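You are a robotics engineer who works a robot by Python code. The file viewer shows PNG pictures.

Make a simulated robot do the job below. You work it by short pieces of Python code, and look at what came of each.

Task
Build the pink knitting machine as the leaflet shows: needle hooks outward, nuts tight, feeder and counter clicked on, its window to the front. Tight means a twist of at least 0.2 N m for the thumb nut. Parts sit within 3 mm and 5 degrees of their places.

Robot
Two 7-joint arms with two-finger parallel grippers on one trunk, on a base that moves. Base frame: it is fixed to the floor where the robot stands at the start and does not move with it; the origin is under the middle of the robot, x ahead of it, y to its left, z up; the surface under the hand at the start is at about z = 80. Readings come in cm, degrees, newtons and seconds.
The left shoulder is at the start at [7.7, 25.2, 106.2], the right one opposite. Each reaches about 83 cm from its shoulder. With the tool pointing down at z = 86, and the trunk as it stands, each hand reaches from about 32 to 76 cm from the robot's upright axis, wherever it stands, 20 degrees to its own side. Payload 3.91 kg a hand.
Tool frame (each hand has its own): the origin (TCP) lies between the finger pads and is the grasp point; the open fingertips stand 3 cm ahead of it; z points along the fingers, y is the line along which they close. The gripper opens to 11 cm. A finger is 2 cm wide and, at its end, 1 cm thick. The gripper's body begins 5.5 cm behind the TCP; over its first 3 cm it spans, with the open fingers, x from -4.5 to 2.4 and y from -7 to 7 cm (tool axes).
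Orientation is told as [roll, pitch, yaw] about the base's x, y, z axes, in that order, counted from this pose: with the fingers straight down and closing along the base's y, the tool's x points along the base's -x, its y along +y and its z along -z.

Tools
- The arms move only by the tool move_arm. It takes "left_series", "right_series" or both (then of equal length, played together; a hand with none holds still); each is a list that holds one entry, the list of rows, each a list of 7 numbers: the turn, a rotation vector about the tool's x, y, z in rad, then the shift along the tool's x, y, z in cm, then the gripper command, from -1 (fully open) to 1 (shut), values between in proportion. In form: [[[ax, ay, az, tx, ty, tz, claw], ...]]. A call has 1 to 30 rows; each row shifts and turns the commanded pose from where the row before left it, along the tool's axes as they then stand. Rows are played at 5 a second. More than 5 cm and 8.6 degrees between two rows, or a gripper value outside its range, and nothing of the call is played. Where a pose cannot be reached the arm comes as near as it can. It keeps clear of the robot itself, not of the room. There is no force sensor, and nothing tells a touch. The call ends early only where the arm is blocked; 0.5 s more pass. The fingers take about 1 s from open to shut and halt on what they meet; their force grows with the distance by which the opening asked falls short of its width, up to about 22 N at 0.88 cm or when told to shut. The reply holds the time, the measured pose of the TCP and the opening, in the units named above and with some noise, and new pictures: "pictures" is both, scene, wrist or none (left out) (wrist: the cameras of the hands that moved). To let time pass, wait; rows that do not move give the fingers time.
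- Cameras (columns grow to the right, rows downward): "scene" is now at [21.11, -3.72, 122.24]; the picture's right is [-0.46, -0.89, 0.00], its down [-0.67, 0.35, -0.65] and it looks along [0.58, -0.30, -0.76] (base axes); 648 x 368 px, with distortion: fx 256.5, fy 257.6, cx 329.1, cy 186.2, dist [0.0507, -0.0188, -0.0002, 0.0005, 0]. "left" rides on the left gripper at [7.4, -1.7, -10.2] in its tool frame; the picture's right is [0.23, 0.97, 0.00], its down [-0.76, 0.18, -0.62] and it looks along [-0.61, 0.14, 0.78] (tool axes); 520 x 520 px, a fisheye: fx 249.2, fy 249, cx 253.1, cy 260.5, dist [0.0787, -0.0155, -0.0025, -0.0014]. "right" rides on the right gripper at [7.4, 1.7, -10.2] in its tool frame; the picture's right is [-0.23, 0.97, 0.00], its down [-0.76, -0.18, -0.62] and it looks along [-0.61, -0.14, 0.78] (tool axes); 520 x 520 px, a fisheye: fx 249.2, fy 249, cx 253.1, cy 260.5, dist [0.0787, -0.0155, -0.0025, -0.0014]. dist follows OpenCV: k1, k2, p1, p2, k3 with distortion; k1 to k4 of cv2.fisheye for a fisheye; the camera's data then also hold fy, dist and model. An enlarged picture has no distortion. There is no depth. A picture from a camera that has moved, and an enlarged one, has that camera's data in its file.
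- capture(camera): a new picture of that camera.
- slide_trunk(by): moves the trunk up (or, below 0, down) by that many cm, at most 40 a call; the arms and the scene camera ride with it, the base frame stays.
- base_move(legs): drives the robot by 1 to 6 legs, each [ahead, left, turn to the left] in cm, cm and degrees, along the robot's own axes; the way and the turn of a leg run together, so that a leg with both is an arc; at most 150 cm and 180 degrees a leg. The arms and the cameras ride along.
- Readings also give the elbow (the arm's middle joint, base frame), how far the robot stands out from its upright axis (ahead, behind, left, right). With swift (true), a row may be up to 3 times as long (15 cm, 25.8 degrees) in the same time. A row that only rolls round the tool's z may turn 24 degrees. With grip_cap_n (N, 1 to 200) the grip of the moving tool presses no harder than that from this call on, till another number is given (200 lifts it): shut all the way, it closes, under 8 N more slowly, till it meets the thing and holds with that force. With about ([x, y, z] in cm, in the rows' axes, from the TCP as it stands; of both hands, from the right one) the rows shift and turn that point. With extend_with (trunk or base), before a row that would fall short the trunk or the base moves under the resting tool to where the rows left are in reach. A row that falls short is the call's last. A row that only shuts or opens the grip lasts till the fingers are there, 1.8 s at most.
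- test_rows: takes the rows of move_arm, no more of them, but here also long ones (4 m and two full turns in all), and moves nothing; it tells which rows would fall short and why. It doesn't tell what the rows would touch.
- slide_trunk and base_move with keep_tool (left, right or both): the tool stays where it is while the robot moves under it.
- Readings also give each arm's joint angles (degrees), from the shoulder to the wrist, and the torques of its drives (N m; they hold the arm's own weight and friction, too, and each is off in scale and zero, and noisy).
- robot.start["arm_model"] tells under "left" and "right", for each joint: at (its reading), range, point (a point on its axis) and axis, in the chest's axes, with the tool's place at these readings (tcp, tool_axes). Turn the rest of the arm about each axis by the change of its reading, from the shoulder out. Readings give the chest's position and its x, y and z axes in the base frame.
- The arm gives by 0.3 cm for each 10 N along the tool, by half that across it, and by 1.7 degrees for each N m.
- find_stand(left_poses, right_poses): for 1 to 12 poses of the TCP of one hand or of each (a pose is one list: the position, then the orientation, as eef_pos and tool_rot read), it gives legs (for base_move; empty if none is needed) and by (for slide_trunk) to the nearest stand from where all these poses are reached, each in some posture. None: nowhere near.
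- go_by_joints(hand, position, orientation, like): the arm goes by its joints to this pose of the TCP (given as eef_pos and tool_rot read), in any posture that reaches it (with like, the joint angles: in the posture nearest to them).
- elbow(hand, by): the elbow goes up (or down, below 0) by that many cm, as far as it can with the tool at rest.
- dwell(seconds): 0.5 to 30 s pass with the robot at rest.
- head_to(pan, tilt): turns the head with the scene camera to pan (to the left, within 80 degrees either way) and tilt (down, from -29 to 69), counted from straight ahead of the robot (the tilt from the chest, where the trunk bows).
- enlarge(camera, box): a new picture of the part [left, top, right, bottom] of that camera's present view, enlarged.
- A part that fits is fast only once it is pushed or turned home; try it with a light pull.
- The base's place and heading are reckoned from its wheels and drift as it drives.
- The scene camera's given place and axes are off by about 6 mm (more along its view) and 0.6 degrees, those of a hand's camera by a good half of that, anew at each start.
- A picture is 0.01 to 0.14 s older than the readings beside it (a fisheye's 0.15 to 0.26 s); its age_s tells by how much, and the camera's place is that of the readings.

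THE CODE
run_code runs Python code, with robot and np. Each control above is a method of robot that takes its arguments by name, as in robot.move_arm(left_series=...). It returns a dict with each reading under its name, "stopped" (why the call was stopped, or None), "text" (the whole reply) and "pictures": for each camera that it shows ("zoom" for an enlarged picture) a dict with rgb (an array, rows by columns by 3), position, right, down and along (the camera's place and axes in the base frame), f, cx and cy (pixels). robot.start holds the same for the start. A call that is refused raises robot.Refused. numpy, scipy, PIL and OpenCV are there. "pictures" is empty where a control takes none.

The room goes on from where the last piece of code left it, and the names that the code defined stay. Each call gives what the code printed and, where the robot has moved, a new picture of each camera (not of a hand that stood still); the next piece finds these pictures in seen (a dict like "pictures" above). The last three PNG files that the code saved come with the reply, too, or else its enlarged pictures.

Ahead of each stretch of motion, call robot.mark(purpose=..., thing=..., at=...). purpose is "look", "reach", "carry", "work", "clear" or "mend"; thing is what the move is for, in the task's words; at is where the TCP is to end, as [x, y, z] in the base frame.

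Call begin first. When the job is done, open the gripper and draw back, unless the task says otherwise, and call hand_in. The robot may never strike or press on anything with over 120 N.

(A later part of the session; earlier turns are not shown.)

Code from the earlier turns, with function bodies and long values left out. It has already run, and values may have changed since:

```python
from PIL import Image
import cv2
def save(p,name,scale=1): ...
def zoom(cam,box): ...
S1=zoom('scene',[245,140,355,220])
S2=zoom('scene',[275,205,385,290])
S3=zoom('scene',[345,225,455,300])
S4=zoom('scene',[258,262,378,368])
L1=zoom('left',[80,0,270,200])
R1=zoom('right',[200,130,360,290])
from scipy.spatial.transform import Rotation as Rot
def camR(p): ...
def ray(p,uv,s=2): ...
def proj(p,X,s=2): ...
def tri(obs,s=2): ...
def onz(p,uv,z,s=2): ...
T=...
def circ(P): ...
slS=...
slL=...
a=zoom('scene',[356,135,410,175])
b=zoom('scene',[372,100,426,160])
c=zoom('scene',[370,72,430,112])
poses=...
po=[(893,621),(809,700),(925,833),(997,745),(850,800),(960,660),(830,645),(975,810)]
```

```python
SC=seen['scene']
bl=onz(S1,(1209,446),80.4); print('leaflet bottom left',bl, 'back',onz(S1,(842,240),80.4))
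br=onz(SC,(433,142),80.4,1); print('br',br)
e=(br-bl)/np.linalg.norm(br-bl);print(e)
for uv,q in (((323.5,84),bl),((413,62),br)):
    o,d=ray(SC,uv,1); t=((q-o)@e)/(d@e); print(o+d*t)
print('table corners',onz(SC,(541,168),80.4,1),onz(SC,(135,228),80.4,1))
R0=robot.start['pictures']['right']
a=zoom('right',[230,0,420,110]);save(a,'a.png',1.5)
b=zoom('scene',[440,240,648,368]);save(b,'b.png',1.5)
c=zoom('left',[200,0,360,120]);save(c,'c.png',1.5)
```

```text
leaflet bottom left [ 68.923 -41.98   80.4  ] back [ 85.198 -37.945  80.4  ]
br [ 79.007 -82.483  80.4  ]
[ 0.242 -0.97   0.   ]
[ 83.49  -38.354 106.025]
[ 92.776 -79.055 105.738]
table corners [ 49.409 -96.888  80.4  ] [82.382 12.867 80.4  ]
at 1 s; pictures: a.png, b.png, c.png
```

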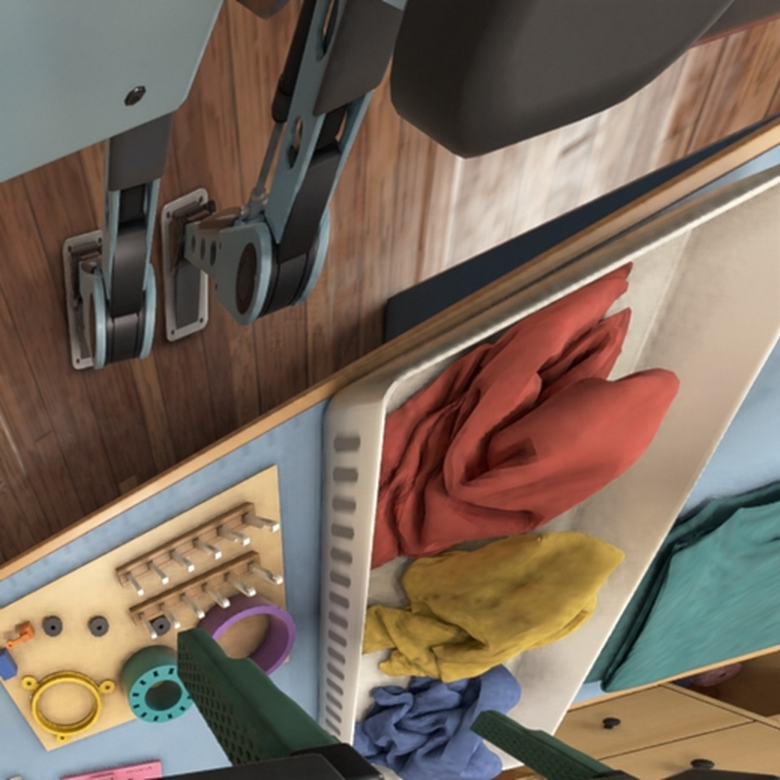

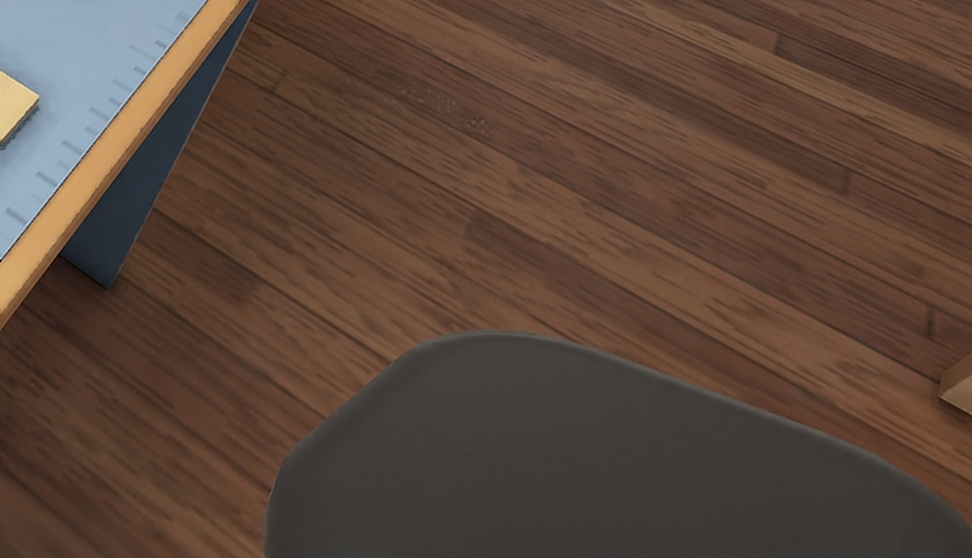

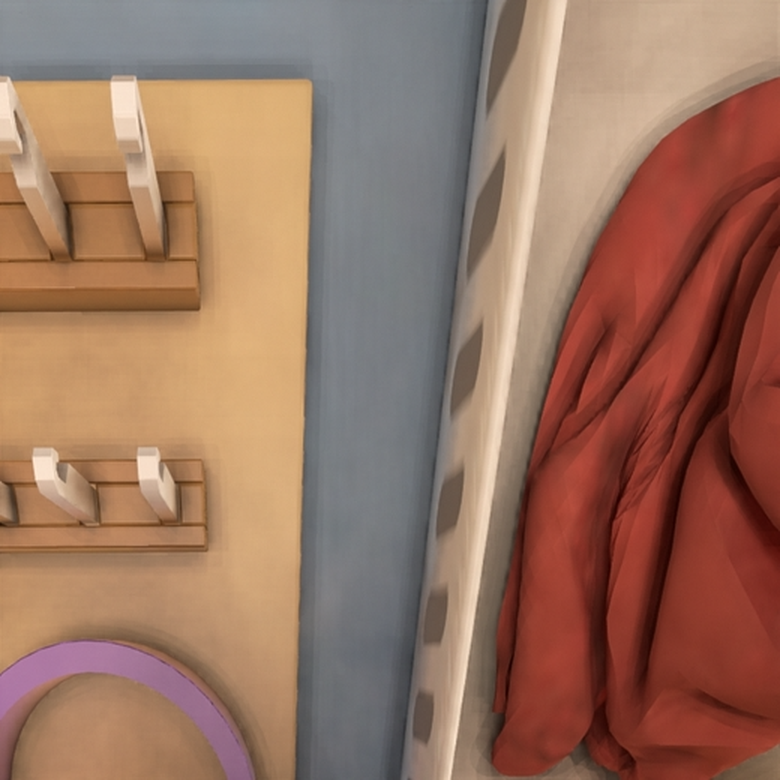

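```python
AM=robot.start['arm_model']
R0T=np.diag([-1.,1,-1])
def toolR(rpy): return Rot.from_euler('xyz',rpy,degrees=True).as_matrix()@R0T
def Rz(a): return Rot.from_euler('z',a,degrees=True).as_matrix()
def fk(q,hand='right',full=False):
    m=AM[hand];R=np.eye(3);t=np.zeros(3);pts=[];axs=[]
    for i in range(7):
        a=np.array(m['axis'][i]);a=a/np.linalg.norm(a);p=np.array(m['point'][i])
        pts.append(R@p+t);axs.append(R@a)
        Ri=Rot.from_rotvec(a*np.radians(q[i]-m['at'][i])).as_matrix()
        t=R@(p-Ri@p)+t;R=R@Ri
    P=R@np.array(m['tcp'])+t;Q=R@np.array(m['tool_axes']).T
    return (P,Q,np.array(pts),np.array(axs)) if full else (P,Q)
def ik(P,Q,q0,cp,cR,hand='right',it=80):
    Pc=cR.T@(np.array(P)-cp);Qc=cR.T@Q;rg=np.array(AM[hand]['range']);q=np.array(q0,float)
    mid=rg.mean(1);half=(rg[:,1]-rg[:,0])/2
    for k in range(it):
        p,Qq,pts,axs=fk(q,hand,True)
        e=np.r_[(Pc-p)/30,Rot.from_matrix(Qc@Qq.T).as_rotvec()]
        J=np.r_[np.cross(axs,p-pts).T/30,axs.T]
        Ji=J.T@np.linalg.inv(J@J.T+1e-3*np.eye(6))
        g=-((q-mid)/half)**5*0.15*(k<it-15);g[6]=0
        dq=Ji@e+(np.eye(7)-Ji@J)@g
        dq*=min(1,0.3/np.abs(dq).max()) if np.abs(dq).max()>0 else 1
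        q=q+np.degrees(dq);q[:6]=np.clip(q[:6],rg[:6,0],rg[:6,1])
    return q,np.linalg.norm(e[:3])*30,np.degrees(np.linalg.norm(e[3:])),cR@pts[3]+cp
cR0=np.array(robot.start['chest axes']).T;cp0=np.array(robot.start['chest position'])
q0=robot.start['right_joint angles']
pp=dict(mach=[80.3,-25.4,92],machhi=[80.3,-25.4,102],far=[86,-21.5,93],rackA=[34.6,-7,91],rackB=[37.7,-19.5,91],rackBhi=[37.7,-19.5,99],cnt=[45.7,-38.4,85],purple=[48.7,-6.3,87])
for (x,y,h,dz) in [(15,-52.5,60,10),(13,-45,50,10),(12,-42,45,10),(15,-52.5,60,5),(15,-45,50,5)]:
    cR=Rz(h)@cR0;cp=Rz(h)@cp0+[x,y,dz]
    print('stand',x,y,h,dz,'n=',x*.972+y*.235,'shoulder',cR@[2,-25.2,0]+cp)
    for k,P in pp.items():
        q,e1,e2,el=ik(P,toolR([0,0,13]),[90,40,40,80,90,-70,0],cp,cR)
        print('  ',k,q.round(),round(e1,1),round(e2,1),el.round())
```

```text
stand 15 -52.5 60 10 n= 2.2425000000000015 shoulder [ 40.77  -58.405 116.153]
   mach [104.  59. -73.  84.  81. -91.  70.] 0.0 0.0 [ 74. -56. 111.]
   machhi [123.  60. -83.  84.  90. -98.  71.] 0.0 0.0 [ 74. -55. 117.]
   far [108.  48. -70.  60.  77. -93.  57.] 0.0 0.0 [ 73. -49. 111.]
   rackA [115.   3. -92.  82.  83. -87. 127.] 0.0 0.0 [ 56. -29. 112.]
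   rackB [117.  20. -96. 115.  83. -85. 143.] 0.0 0.0 [ 64. -35. 113.]
   rackBhi [128.  20. -92. 116.  95. -87. 142.] 0.0 0.0 [ 64. -35. 119.]
   cnt [ 90.  54. -89. 144.  58. -92. 140.] 1.9 3.3 [ 72. -55. 105.]
   purple [107.  16. -84.  78.  75. -88. 108.] 0.0 0.0 [ 62. -34. 108.]
stand 13 -45 50 10 n= 2.061 shoulder [ 37.353 -55.29  116.153]
   mach [108.  53. -76.  81.  81. -90.  64.] 0.0 0.0 [ 70. -55. 111.]
   machhi [125.  54. -85.  81.  90. -97.  64.] 0.0 0.0 [ 71. -55. 117.]
   far [110.  41. -72.  56.  76. -93.  50.] 0.0 0.0 [ 69. -48. 111.]
   rackA [117.   1. -94.  92.  84. -86. 129.] 0.0 0.0 [ 57. -28. 113.]
   rackB [118.  18. -98. 122.  82. -84. 142.] 0.0 0.0 [ 64. -35. 113.]
   rackBhi [129.  19. -92. 123.  95. -87. 141.] 0.0 0.0 [ 64. -36. 120.]
   cnt [ 85.  58. -86. 144.  56. -93. 128.] 3.6 6.4 [ 68. -60. 104.]
   purple [109.  14. -89.  85.  77. -87. 108.] 0.0 0.0 [ 62. -34. 108.]
stand 12 -42 45 10 n= 1.7940000000000005 shoulder [ 35.364 -54.373 116.153]
   mach [109.  49. -78.  77.  81. -90.  60.] 0.0 0.0 [ 68. -54. 111.]
   machhi [125.  49. -86.  78.  91. -96.  60.] 0.0 0.0 [ 69. -54. 118.]
   far [110.  35. -70.  50.  74. -93.  45.] 0.0 0.0 [ 67. -46. 111.]
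   rackA [117.  -1. -95.  95.  84. -85. 128.] 0.0 0.0 [ 56. -29. 113.]
   rackB [118.  17. -98. 124.  82. -84. 139.] 0.0 0.0 [ 63. -36. 114.]
   rackBhi [129.  18. -92. 125.  95. -86. 139.] 0.0 0.0 [ 63. -37. 120.]
   cnt [ 84.  59. -84. 144.  56. -93. 121.] 3.4 6.0 [ 65. -62. 104.]
   purple [109.  12. -90.  86.  77. -86. 106.] 0.0 0.0 [ 61. -34. 109.]
stand 15 -52.5 60 5 n= 2.2425000000000015 shoulder [ 40.77  -58.405 111.153]
   mach [114.  60. -79.  84.  86. -94.  71.] 0.0 0.0 [ 74. -56. 109.]
   machhi [ 131.   59.  -86.   81.   93. -102.   70.] 0.0 0.0 [ 74. -55. 114.]
   far [117.  49. -77.  60.  82. -96.  57.] 0.0 0.0 [ 73. -49. 109.]
   rackA [122.   3. -92.  83.  90. -88. 127.] 0.0 0.0 [ 56. -29. 111.]
   rackB [124.  20. -94. 116.  90. -86. 143.] 0.0 0.0 [ 64. -35. 112.]
   rackBhi [133.  20. -89. 115. 101. -90. 142.] 0.0 0.0 [ 64. -35. 117.]
   cnt [105.  55. -93. 144.  71. -91. 144.] 4.2 7.6 [ 73. -53. 105.]
   purple [115.  17. -88.  80.  83. -89. 110.] 0.0 0.0 [ 63. -34. 107.]
stand 15 -45 50 5 n= 4.005000000000001 shoulder [ 39.353 -55.29  111.153]
   mach [117.  55. -82.  87.  87. -93.  68.] 0.0 0.0 [ 73. -55. 109.]
   machhi [ 132.   54.  -88.   84.   95. -101.   68.] 0.0 0.0 [ 73. -55. 115.]
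   far [118.  44. -80.  63.  84. -95.  56.] 0.0 0.0 [ 72. -49. 110.]
   rackA [123.  -2. -93.  93.  91. -87. 131.] 0.0 0.0 [ 58. -27. 112.]
   rackB [125.  15. -95. 123.  90. -85. 145.] 0.0 0.0 [ 65. -34. 113.]
   rackBhi [134.  16. -87. 122. 103. -89. 143.] 0.0 0.0 [ 65. -35. 118.]
   cnt [104.  55. -95. 144.  68. -92. 139.] 7.0 12.6 [ 72. -56. 104.]
   purple [117.  13. -92.  88.  85. -87. 112.] 0.0 0.0 [ 64. -33. 108.]
at 1 s; pictures: none, as the robot has not moved
```

```python
a=zoom('scene',[392,120,438,160])
LF=a
n=np.array([*e[:2],0]); up=np.array([83.49,-38.354,106.025])-bl; up-=n*(up@n); up/=np.linalg.norm(up)
def plane_img(p,o,ex,ey,w,h,res):
    xs=np.arange(0,w,res);ys=np.arange(0,h,res)
    G=o+xs[None,:,None]*ex+ys[:,None,None]*ey
    uv=proj(p,G.reshape(-1,3),1).reshape(len(ys),len(xs),2).astype(np.float32)
    return cv2.remap(p['rgb'],uv[...,0],uv[...,1],cv2.INTER_CUBIC)
im=plane_img(a,bl+n*22+up*11,n,-up,16,11,0.012);Image.fromarray(im).save('a.png')
a=zoom('scene',[358,138,404,178])
im=plane_img(a,bl+n*4+up*11,n,-up,16,11,0.012);Image.fromarray(im).save('b.png')
a=zoom('scene',[380,95,426,135])
im=plane_img(a,bl+n*20+up*19,n,-up,13,10,0.01);Image.fromarray(im).save('c.png')
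```

```text
at 1 s; pictures: a.png, b.png, c.png
```

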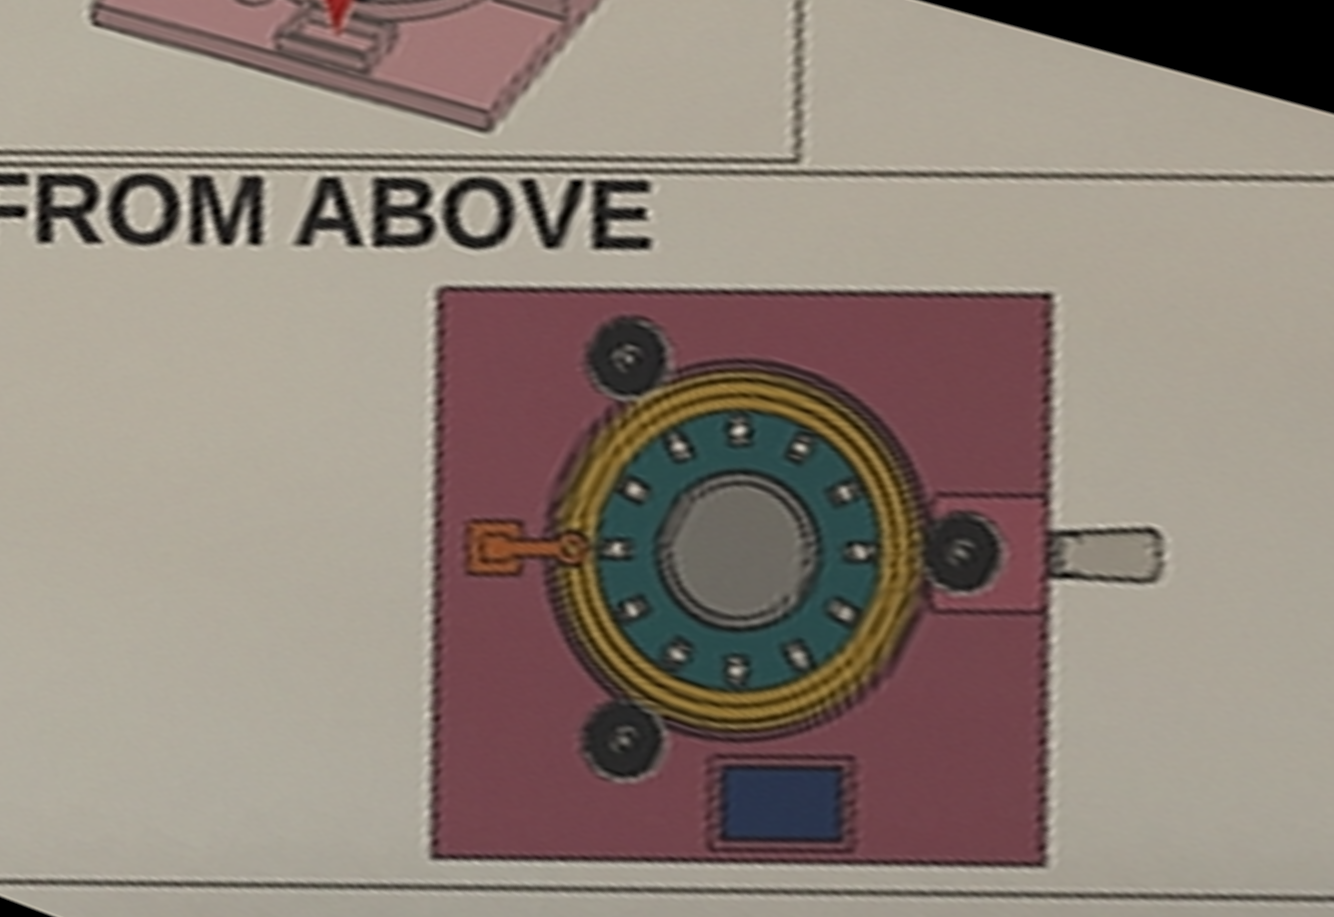

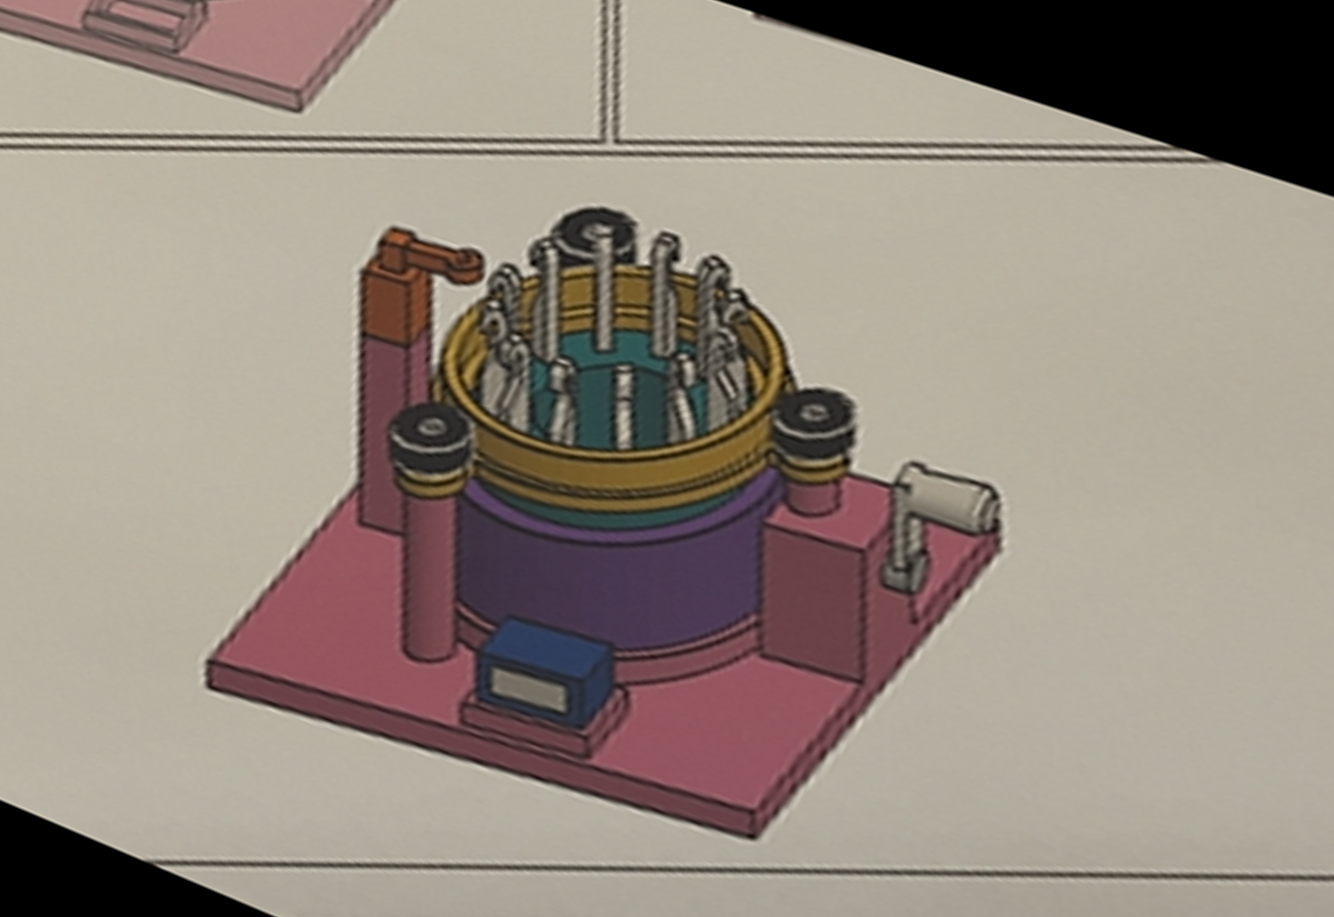

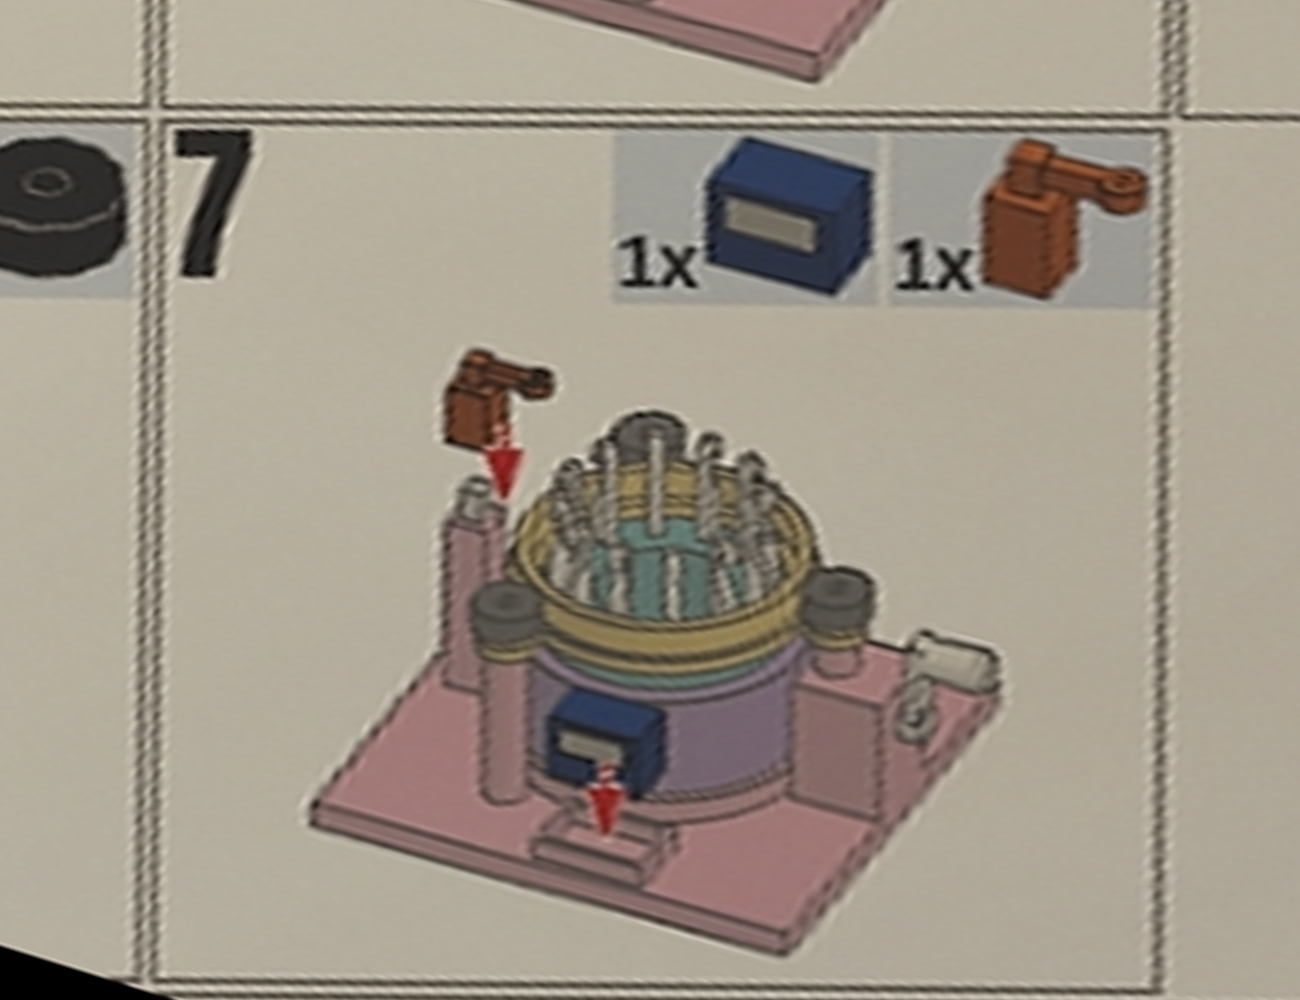

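```python
ST=dict(robot.start)
def upd(r):
    global ST
    if 'right_eef_pos' in r: ST=r
    return r
def pose(h='right'): return np.array(ST[h+'_eef_pos'],float),toolR(ST[h+'_tool_rot'])
def yaw_of(h='right'): return ST[h+'_tool_rot'][2]
def gcmd(w): return float(np.clip(1-2*w/11.,-1,1))
GW={'right':11.,'left':11.}
def plan(wps,h='right',v=4.6,w=8.2,acc=2.2,start=None,tilt=None):
    """wps: dicts p, yaw (unwrapped, absolute), g (opening), b (blend radius), v (speed cap on the leg to it)"""
    p0,R0=pose(h) if start is None else start
    e0=Rot.from_matrix(R0@R0T.T).as_euler('xyz',degrees=True)
    y0=e0[2]
    ref=YAW.get(h,y0); y0+=360*np.round((ref-y0)/360)
    K=[np.r_[p0,e0[0],e0[1],y0,GW[h]]];B=[0];V=[v]
    for d in wps:
        k=K[-1].copy()
        if 'p' in d:k[:3]=d['p']
        if 'dp' in d:k[:3]+=d['dp']
        k[3:5]=d.get('rp',TILT)
        if 'yaw' in d:k[5]=d['yaw']
        if 'g' in d:k[6]=d['g']
        K.append(k);B.append(d.get('b',0));V.append(d.get('v',v))
    K=np.array(K)
    def L(a,b): return max(np.linalg.norm(a[:3]-b[:3]),np.linalg.norm(a[3:6]-b[3:6])*v/w,abs(a[6]-b[6])*0.05,1e-6)
    D=[K[0]];VV=[V[1]];stop=[]
    for i in range(1,len(K)):
        if i<len(K)-1 and B[i]>0:
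            la=np.linalg.norm(K[i,:3]-K[i-1,:3]);lb=np.linalg.norm(K[i+1,:3]-K[i,:3])
            a=K[i]+(K[i-1]-K[i])*min(.5,B[i]/max(la,1e-6));b=K[i]+(K[i+1]-K[i])*min(.5,B[i]/max(lb,1e-6))
            s=D[-1]
            for t in np.linspace(0,1,60)[1:]:D.append(s+(a-s)*t);VV.append(V[i])
            for t in np.linspace(0,1,40)[1:]:D.append((1-t)**2*a+2*t*(1-t)*K[i]+t*t*b);VV.append(max(V[i],V[i+1]))
        else:
            s=D[-1]
            for t in np.linspace(0,1,60)[1:]:D.append(s+(K[i]-s)*t);VV.append(V[i])
            if d is not None and i<len(K)-1 and wps[i-1].get('stop'):stop.append(len(D)-1)
    D=np.array(D);ds=np.array([L(D[i],D[i+1]) for i in range(len(D)-1)]);sp=np.array(VV,float)
    sp[0]=sp[-1]=min(0.3,sp[0],sp[-1])
    for i in stop: sp[i]=min(sp[i],0.3)
    for i in range(1,len(sp)):sp[i]=min(sp[i],np.sqrt(sp[i-1]**2+2*acc*ds[i-1]))
    for i in range(len(sp)-2,-1,-1):sp[i]=min(sp[i],np.sqrt(sp[i+1]**2+2*acc*ds[i]))
    t=np.r_[0,np.cumsum(ds/((sp[1:]+sp[:-1])/2))];n=max(1,int(np.ceil(t[-1])))
    ts=np.linspace(0,t[-1],n+1)[1:]
    S=np.array([np.interp(ts,t,D[:,j]) for j in range(7)]).T
    rows=[];p,R=p0,R0
    for s in S:
        Rn=toolR(s[3:6]);rows.append([*map(float,Rot.from_matrix(R.T@Rn).as_rotvec()),*map(float,R.T@(s[:3]-p)),gcmd(s[6])]);p,R=s[:3],Rn
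    return rows,K[-1]
YAW={};TILT=(0,0)
def brief(h='right'):
    print('t',ST['time'],h,ST[h+'_eef_pos'],ST[h+'_tool_rot'],'w',ST[h+'_grip_width'],'q',ST[h+'_joint angles'],'el',ST[h+'_elbow'],'tq',ST[h+'_joint torques'],'STOP' if ST['stopped'] else '',ST['stopped'] or '')
def go(wps,h='right',pics='none',cap=None,quiet=False,**kw):
    rows,k=plan(wps,h,**kw)
    for i in range(0,len(rows),30):
        a={h+'_series':[rows[i:i+30]],'pictures':pics}
        if cap: a['grip_cap_n']=cap
        r=upd(robot.move_arm(**a))
        if r['stopped']: print(r['text']);break
    YAW[h]=k[5];GW[h]=k[6]
    if not quiet: brief(h)
    return r
def test(wps,h='right',**kw):
    rows,k=plan(wps,h,**kw);print(len(rows),robot.test_rows(**{h+'_series':[rows[:30]]})['text'])
wp=[dict(p=[29,31,114],yaw=20)]
test(wp,'left')
robot.mark(purpose='clear',thing='idle left hand, out of the way of the parts',at=[29,31,114])
r=go(wp,'left')
```

```text
11 left hand would fall short: row 11 (row 11: joint 1, 6 at its end (1 is at the shoulder); short by 0.6 cm and 0.0 degrees; another posture of the arm reaches the last pose; with extend_with the robot looks for a place from which the rows are in reach)
t 3.8 left [29.45, 30.38, 113.86] [-0.3, -0.3, 19.5] w 11.01 q [169.7, 67.7, -85.7, 125.5, -44.1, 115.2, -90.9] el [17.8, 54.88, 117.65] tq [7.5, -7.17, 4.76, -5.4, 0.0, 0.13, 0.05]
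at 4 s; pictures: scene, left
```

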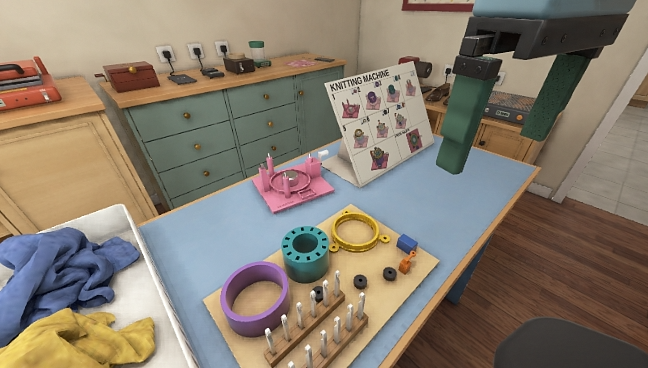

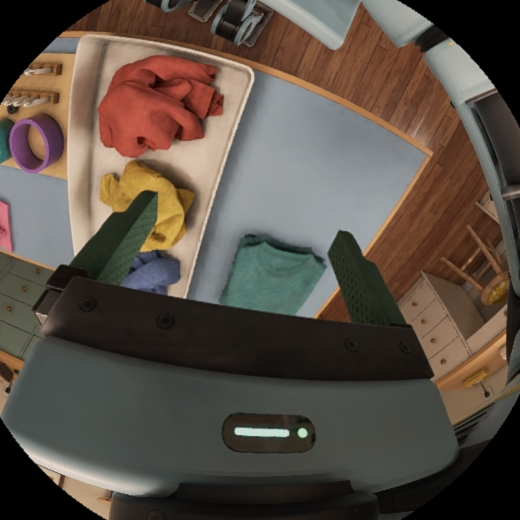

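```python
robot.mark(purpose='reach',thing='working stand for the purple ring and the machine',at=[48.7,-6.3,100])
r=upd(robot.slide_trunk(by=11));print(r['text'])
```

```text
time: 5.7
left_eef_pos: [29.35, 30.44, 124.64]
left_tool_rot: [-0.3, 0.0, 19.6]
left_grip_width: 11.01
left_joint angles: [155.4, 66.2, -84.3, 123.0, -48.2, 115.1, -92.8]
left_joint torques: [9.38, -6.52, 5.45, -4.96, 0.14, 0.12, 0.11]
left_elbow: [17.22, 54.35, 128.65]
right_eef_pos: [32.5, -28.53, 126.67]
right_tool_rot: [0.0, 0.1, 0.0]
right_grip_width: 11.0
right_joint angles: [21.7, 135.6, 33.8, 115.3, 143.6, -91.8, 41.2]
right_joint torques: [6.45, 8.88, 4.81, -4.13, 0.05, -0.1, 0.05]
right_elbow: [8.47, -47.31, 142.28]
trunk travel left (down, up): [-43.5, 7.9]
robot x, y, heading: [-0.06, 0.17, -0.3]
stands out: [37.8, 28.0, 61.3, 55.4]
chest position: [3.53, 0.13, 118.26]
chest axes: [[0.9214, 0.0, -0.3886], [0.0, 1.0, 0.0], [0.3886, 0.0, 0.9214]]
head pan, tilt: [-29.9, 36.0]
at 6 s; pictures: scene, right, left
```

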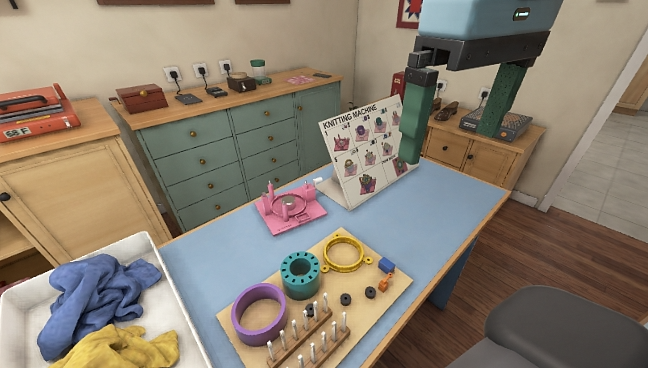

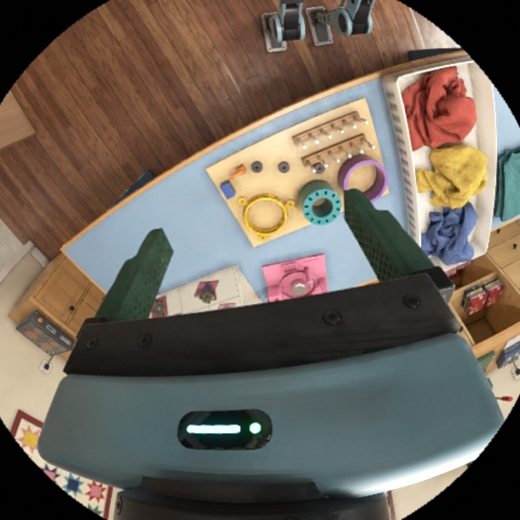

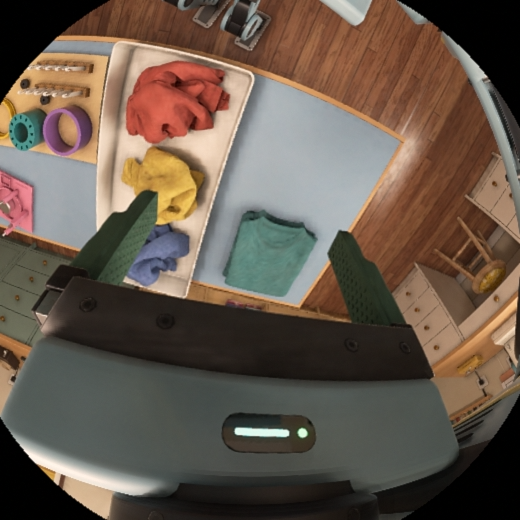

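```python
cR0=np.array(ST['chest axes']).T;cp0=np.array(ST['chest position'])
pp['feeder']=[41.5,-33,85];pp['nut1']=[41.9,-29.7,84];pp['cnthi']=[45.7,-38.4,95];pp['rackAhi']=[34.6,-7,99];pp['sock']=[72.5,-27,85.5]
for (x,y,h) in [(18,-57,60),(18,-58,65),(17,-54,60)]:
    cR=Rz(h)@cR0;cp=Rz(h)@cp0+[x,y,0]
    print('stand',x,y,h,'n=',x*.972+y*.235,'shoulder',cR@[2,-25.2,0]+cp)
    for k,P in pp.items():
        q,e1,e2,el=ik(P,toolR([0,0,13]),[90,40,40,80,90,-70,0],cp,cR)
        print('  ',k,q.round(),round(e1,1),round(e2,1),el.round())
print(robot.find_stand(right_poses=[list(P)+[0,0,13] for P in list(pp.values())[:12]])['text'])
```

```text
stand 18 -57 60 n= 4.100999999999999 shoulder [ 42.398 -64.882 117.483]
   mach [ 97.  48. -74.  73.  79. -90.  71.] 0.0 0.0 [ 74. -56. 111.]
   machhi [114.  49. -86.  74.  90. -95.  72.] 0.0 0.0 [ 74. -56. 118.]
   far [ 97.  33. -61.  43.  66. -94.  52.] 0.0 0.0 [ 71. -48. 111.]
   rackA [102. -10. -87.  58.  78. -88. 114.] 0.0 0.0 [ 51. -33. 111.]
   rackB [106.  11. -95.  99.  82. -85. 135.] 0.0 0.0 [ 62. -38. 113.]
   rackBhi [117.  12. -94. 100.  94. -86. 135.] 0.0 0.0 [ 62. -38. 120.]
   cnt [ 88.  43. -94. 135.  62. -89. 141.] 0.0 0.0 [ 72. -54. 106.]
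   purple [ 94.   1. -74.  53.  66. -90.  96.] 0.0 0.0 [ 56. -36. 107.]
   feeder [ 94.  30. -97. 126.  67. -86. 145.] 0.0 0.0 [ 69. -47. 107.]
   nut1 [ 92.  27. -95. 118.  67. -86. 140.] 0.0 0.0 [ 68. -46. 106.]
   cnthi [111.  43. -96. 141.  83. -87. 146.] 0.0 0.0 [ 73. -52. 116.]
   rackAhi [113.  -9. -90.  60.  90. -91. 116.] 0.0 0.0 [ 52. -33. 118.]
   sock [ 84.  49. -70.  88.  72. -87.  84.] 0.0 0.0 [ 73. -58. 107.]
stand 18 -58 65 n= 3.8659999999999997 shoulder [ 42.992 -63.726 117.483]
   mach [ 94.  55. -71.  77.  79. -90.  72.] 0.0 0.0 [ 75. -56. 111.]
   machhi [113.  56. -84.  78.  89. -96.  73.] 0.0 0.0 [ 75. -56. 118.]
   far [ 96.  43. -63.  50.  71. -93.  56.] 0.0 0.0 [ 72. -49. 111.]
   rackA [102.  -3. -86.  63.  78. -89. 118.] 0.0 0.0 [ 52. -32. 111.]
   rackB [106.  17. -95. 102.  82. -85. 137.] 0.0 0.0 [ 63. -37. 113.]
   rackBhi [117.  17. -94. 103.  94. -86. 138.] 0.0 0.0 [ 63. -37. 120.]
   cnt [ 84.  47. -91. 138.  61. -90. 142.] 0.0 0.0 [ 73. -54. 106.]
   purple [ 93.   8. -73.  58.  66. -91.  99.] 0.0 0.0 [ 58. -36. 107.]
   feeder [ 92.  35. -96. 128.  66. -87. 147.] 0.0 0.0 [ 69. -46. 107.]
   nut1 [ 91.  32. -93. 121.  66. -87. 142.] 0.0 0.0 [ 68. -45. 106.]
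   cnthi [109.  48. -95. 144.  83. -88. 148.] 0.0 0.0 [ 74. -51. 116.]
   rackAhi [113.  -3. -90.  65.  90. -90. 119.] 0.0 0.0 [ 53. -32. 118.]
   sock [ 80.  55. -65.  92.  72. -87.  85.] 0.0 0.0 [ 74. -58. 107.]
stand 17 -54 60 n= 3.8340000000000014 shoulder [ 41.398 -61.882 117.483]
   mach [ 95.  53. -73.  77.  79. -90.  70.] 0.0 0.0 [ 74. -56. 111.]
   machhi [114.  54. -85.  78.  90. -95.  71.] 0.0 0.0 [ 74. -56. 118.]
   far [ 97.  40. -65.  51.  72. -93.  54.] 0.0 0.0 [ 71. -49. 111.]
   rackA [103.  -3. -90.  70.  80. -87. 121.] 0.0 0.0 [ 54. -31. 112.]
   rackB [107.  16. -96. 106.  82. -84. 138.] 0.0 0.0 [ 63. -37. 114.]
   rackBhi [118.  16. -95. 108.  94. -86. 139.] 0.0 0.0 [ 63. -37. 120.]
   cnt [ 83.  48. -91. 140.  59. -90. 139.] 0.0 0.0 [ 72. -55. 105.]
   purple [ 94.   8. -79.  65.  70. -89. 102.] 0.0 0.0 [ 59. -35. 107.]
   feeder [ 92.  34. -97. 131.  64. -87. 146.] 0.0 0.0 [ 69. -47. 107.]
   nut1 [ 91.  32. -95. 124.  65. -87. 141.] 0.0 0.0 [ 68. -46. 106.]
   cnthi [109.  48. -95. 144.  82. -88. 146.] 1.6 2.9 [ 73. -52. 116.]
   rackAhi [115.  -3. -91.  72.  92. -89. 122.] 0.0 0.0 [ 54. -31. 118.]
   sock [ 81.  54. -67.  93.  72. -87.  83.] 0.0 0.0 [ 73. -58. 107.]
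legs: None
by: None
at 6 s; pictures: scene
```

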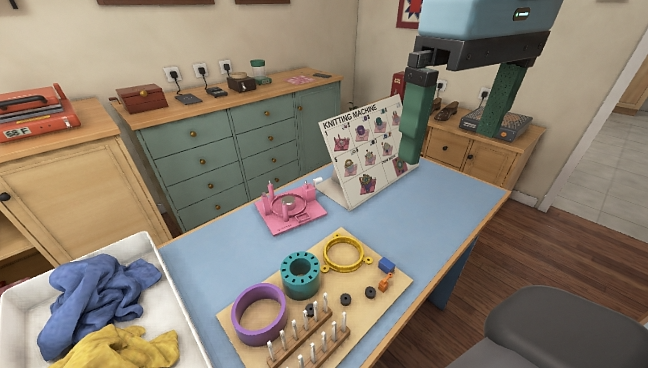

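```python
r=upd(robot.base_move(legs=[[17.8,-56,0],[0,0,60.3]]));print(r['text'])
```

```text
time: 13.8
left_eef_pos: [4.84, -17.05, 124.61]
left_tool_rot: [-0.3, -0.1, 81.2]
left_grip_width: 11.01
left_joint angles: [155.4, 66.1, -84.2, 122.9, -48.0, 115.2, -92.8]
left_joint torques: [8.75, -6.14, 4.95, -4.95, 0.02, 0.09, 0.04]
left_elbow: [-22.3, -16.53, 128.85]
right_eef_pos: [58.06, -42.14, 126.75]
right_tool_rot: [0.0, -0.1, 61.7]
right_grip_width: 11.0
right_joint angles: [21.8, 135.6, 33.8, 115.4, 143.6, -91.8, 41.2]
right_joint torques: [6.35, 8.66, 4.55, -3.8, -0.02, 0.03, 0.03]
right_elbow: [63.12, -72.5, 142.26]
trunk travel left (down, up): [-43.5, 8.0]
robot x, y, heading: [17.77, -57.53, 61.8]
stands out: [37.7, 28.0, 61.2, 55.4]
chest position: [19.22, -54.2, 118.28]
chest axes: [[0.4371, 0.8113, -0.3883], [-0.8804, 0.4743, -0.0001], [0.1841, 0.3419, 0.9215]]
head pan, tilt: [-29.9, 36.0]
at 14 s; pictures: scene, right, left
```

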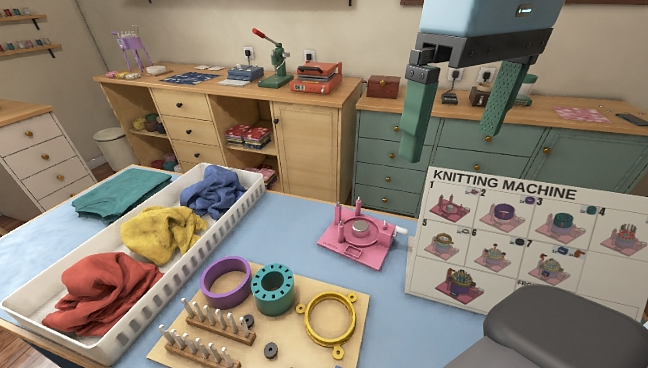

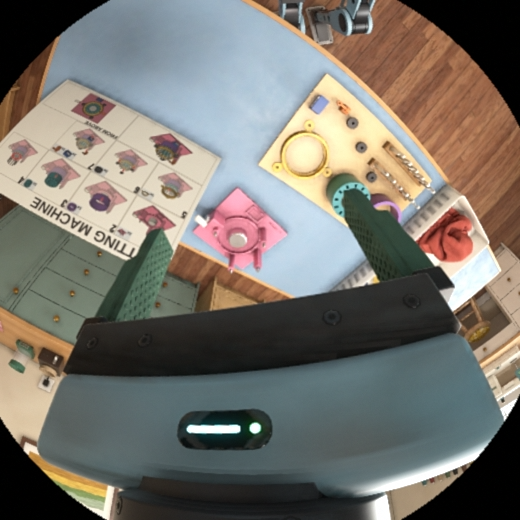

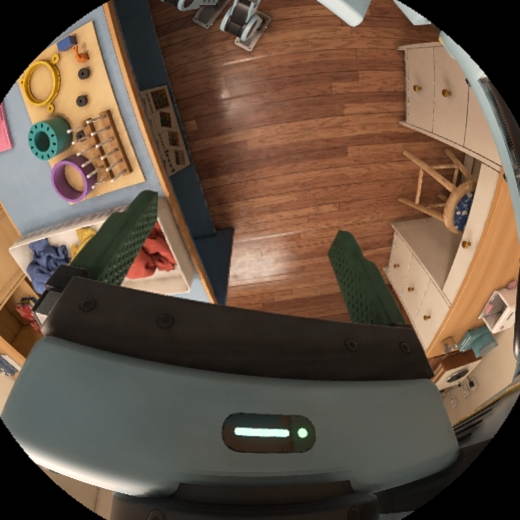

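```python
robot.mark(purpose='look',thing='parts tray and machine',at=ST['right_eef_pos'])
r=upd(robot.head_to(pan=-28,tilt=52))
a=zoom('left',[115,70,225,190]);save(a,'a.png',1.5)
RA=zoom('right',[185,178,295,288]);save(RA,'b.png',2)
RB=zoom('right',[255,65,445,235]);save(RB,'c.png',2)
```

```text
at 15 s; pictures: scene, a.png, b.png, c.png
```

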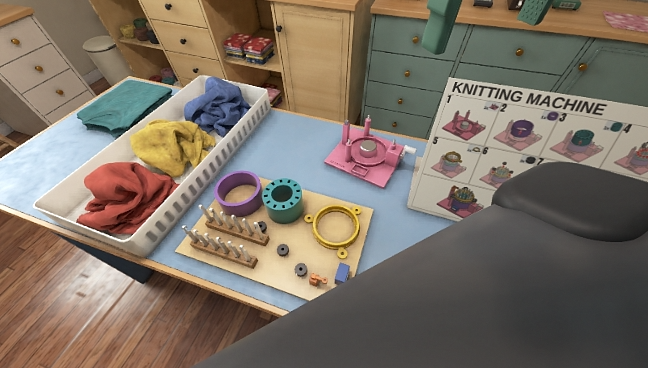

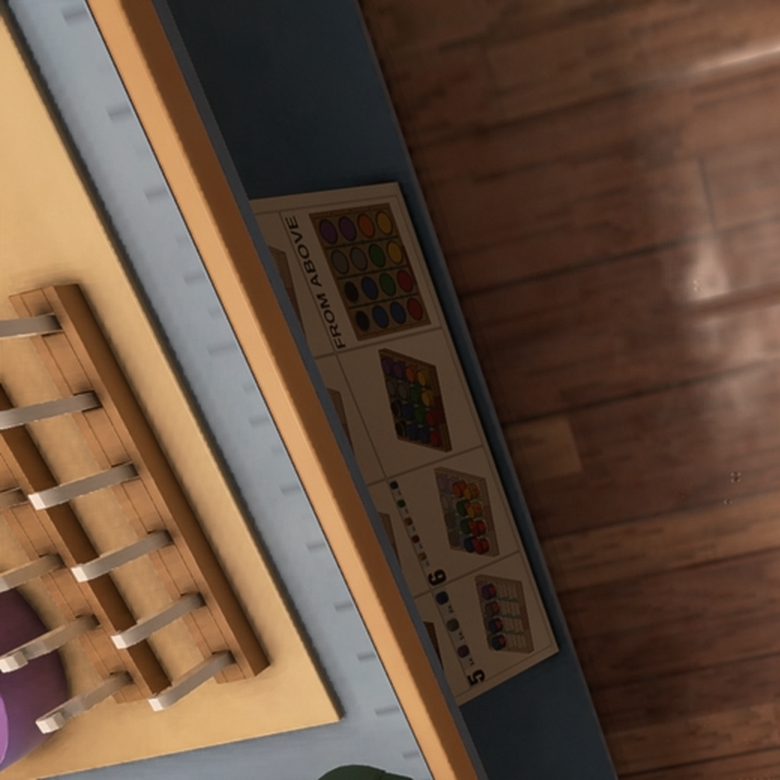

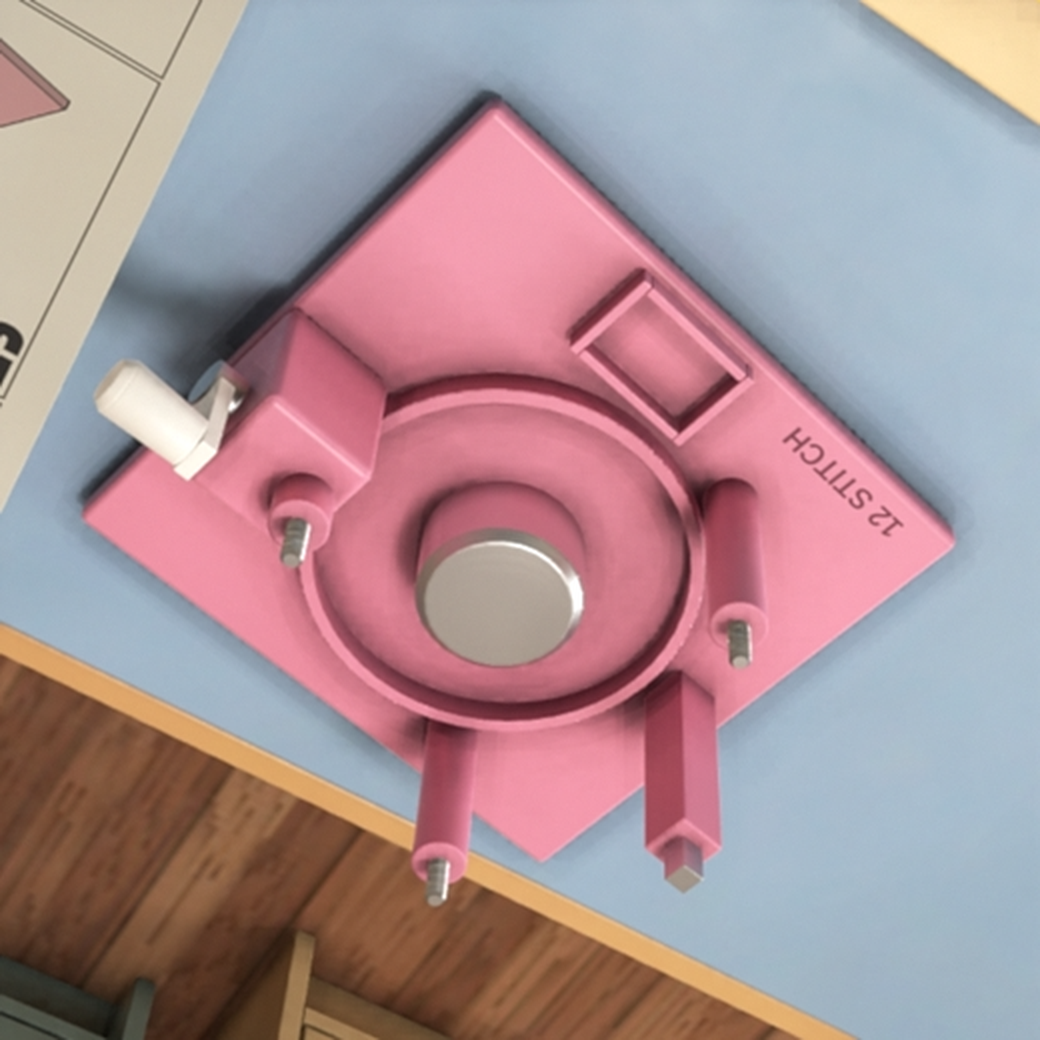

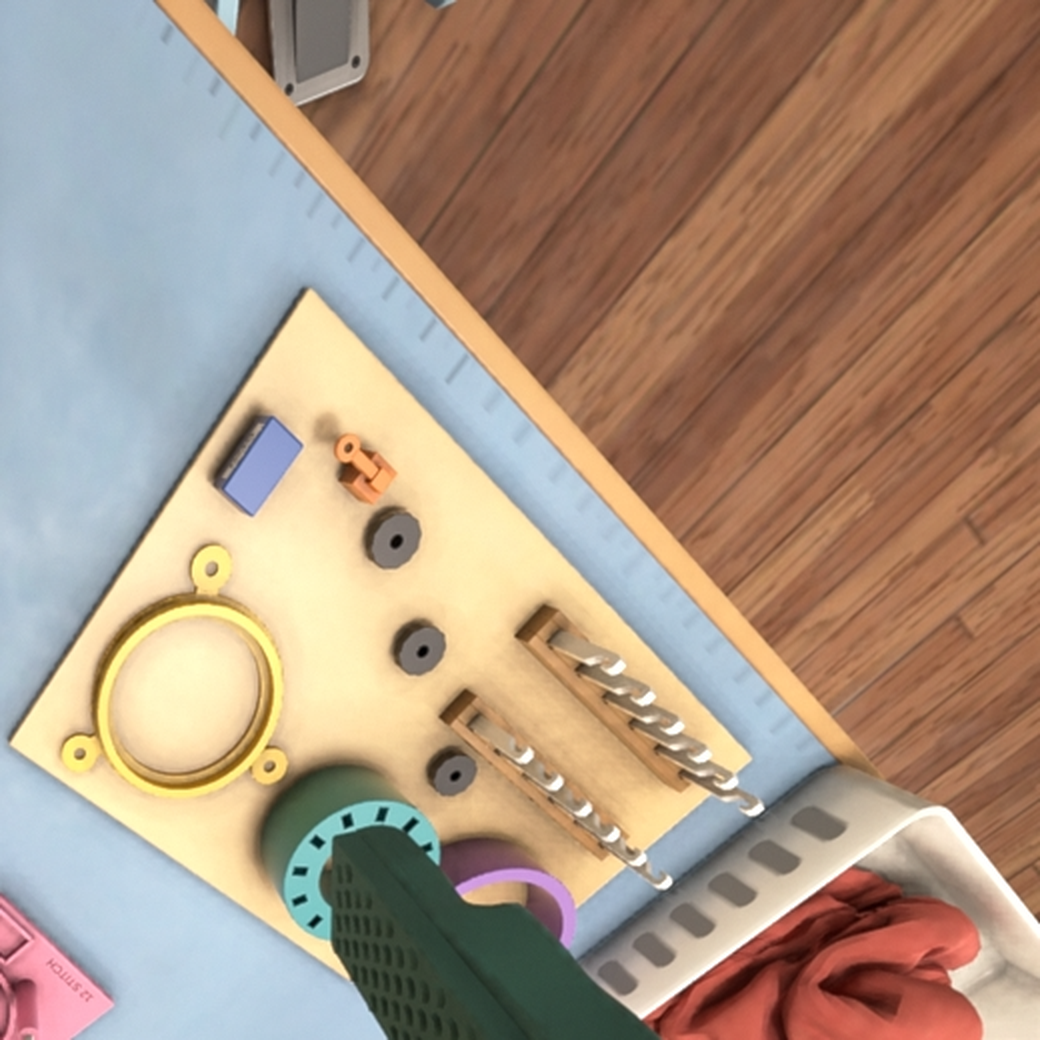

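```python
def camtool(p,st,h='right'):
    R=toolR(st[h+'_tool_rot']);return R.T@(p['position']-np.array(st[h+'_eef_pos'])),Rot.from_matrix(R.T@camR(p)).as_rotvec(degrees=True)
print(camtool(robot.start['pictures']['right'],robot.start));print(camtool(RA,ST))
print(camtool(robot.start['pictures']['left'],robot.start,'left'));print(camtool(a,ST,'left'))
for i in range(2):
    r=robot.capture(camera='right');print(r.keys(),r['pictures']['right']['position'],r.get('right_eef_pos'))
SA=zoom('scene',[315,112,423,190]);save(SA,'a.png',2)
SB=zoom('scene',[255,172,370,262]);save(SB,'b.png',2)
SCz=zoom('scene',[250,225,360,292]);save(SCz,'c.png',2)
SD=zoom('scene',[175,195,283,272])
SE=zoom('scene',[205,162,313,226])
print(SA['position'])
```

```text
(array([  7.678,   1.7  , -10.317]), array([-27.525, -34.578,  98.743]))
(array([  7.556,   1.896, -10.223]), array([-27.415, -34.602,  98.733]))
(array([  7.503,  -1.737, -10.06 ]), array([-32.563, -25.889,  73.871]))
(array([  7.419,  -1.66 , -10.164]), array([-32.429, -25.804,  73.752]))
dict_keys(['stopped', 'text', 'taken', 'pictures']) [ 52.82 -47.95 136.96] None
dict_keys(['stopped', 'text', 'taken', 'pictures']) [ 52.82 -47.95 136.96] None
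[ 28.59 -44.58 133.96]
at 15 s; pictures: a.png, b.png, c.png
```

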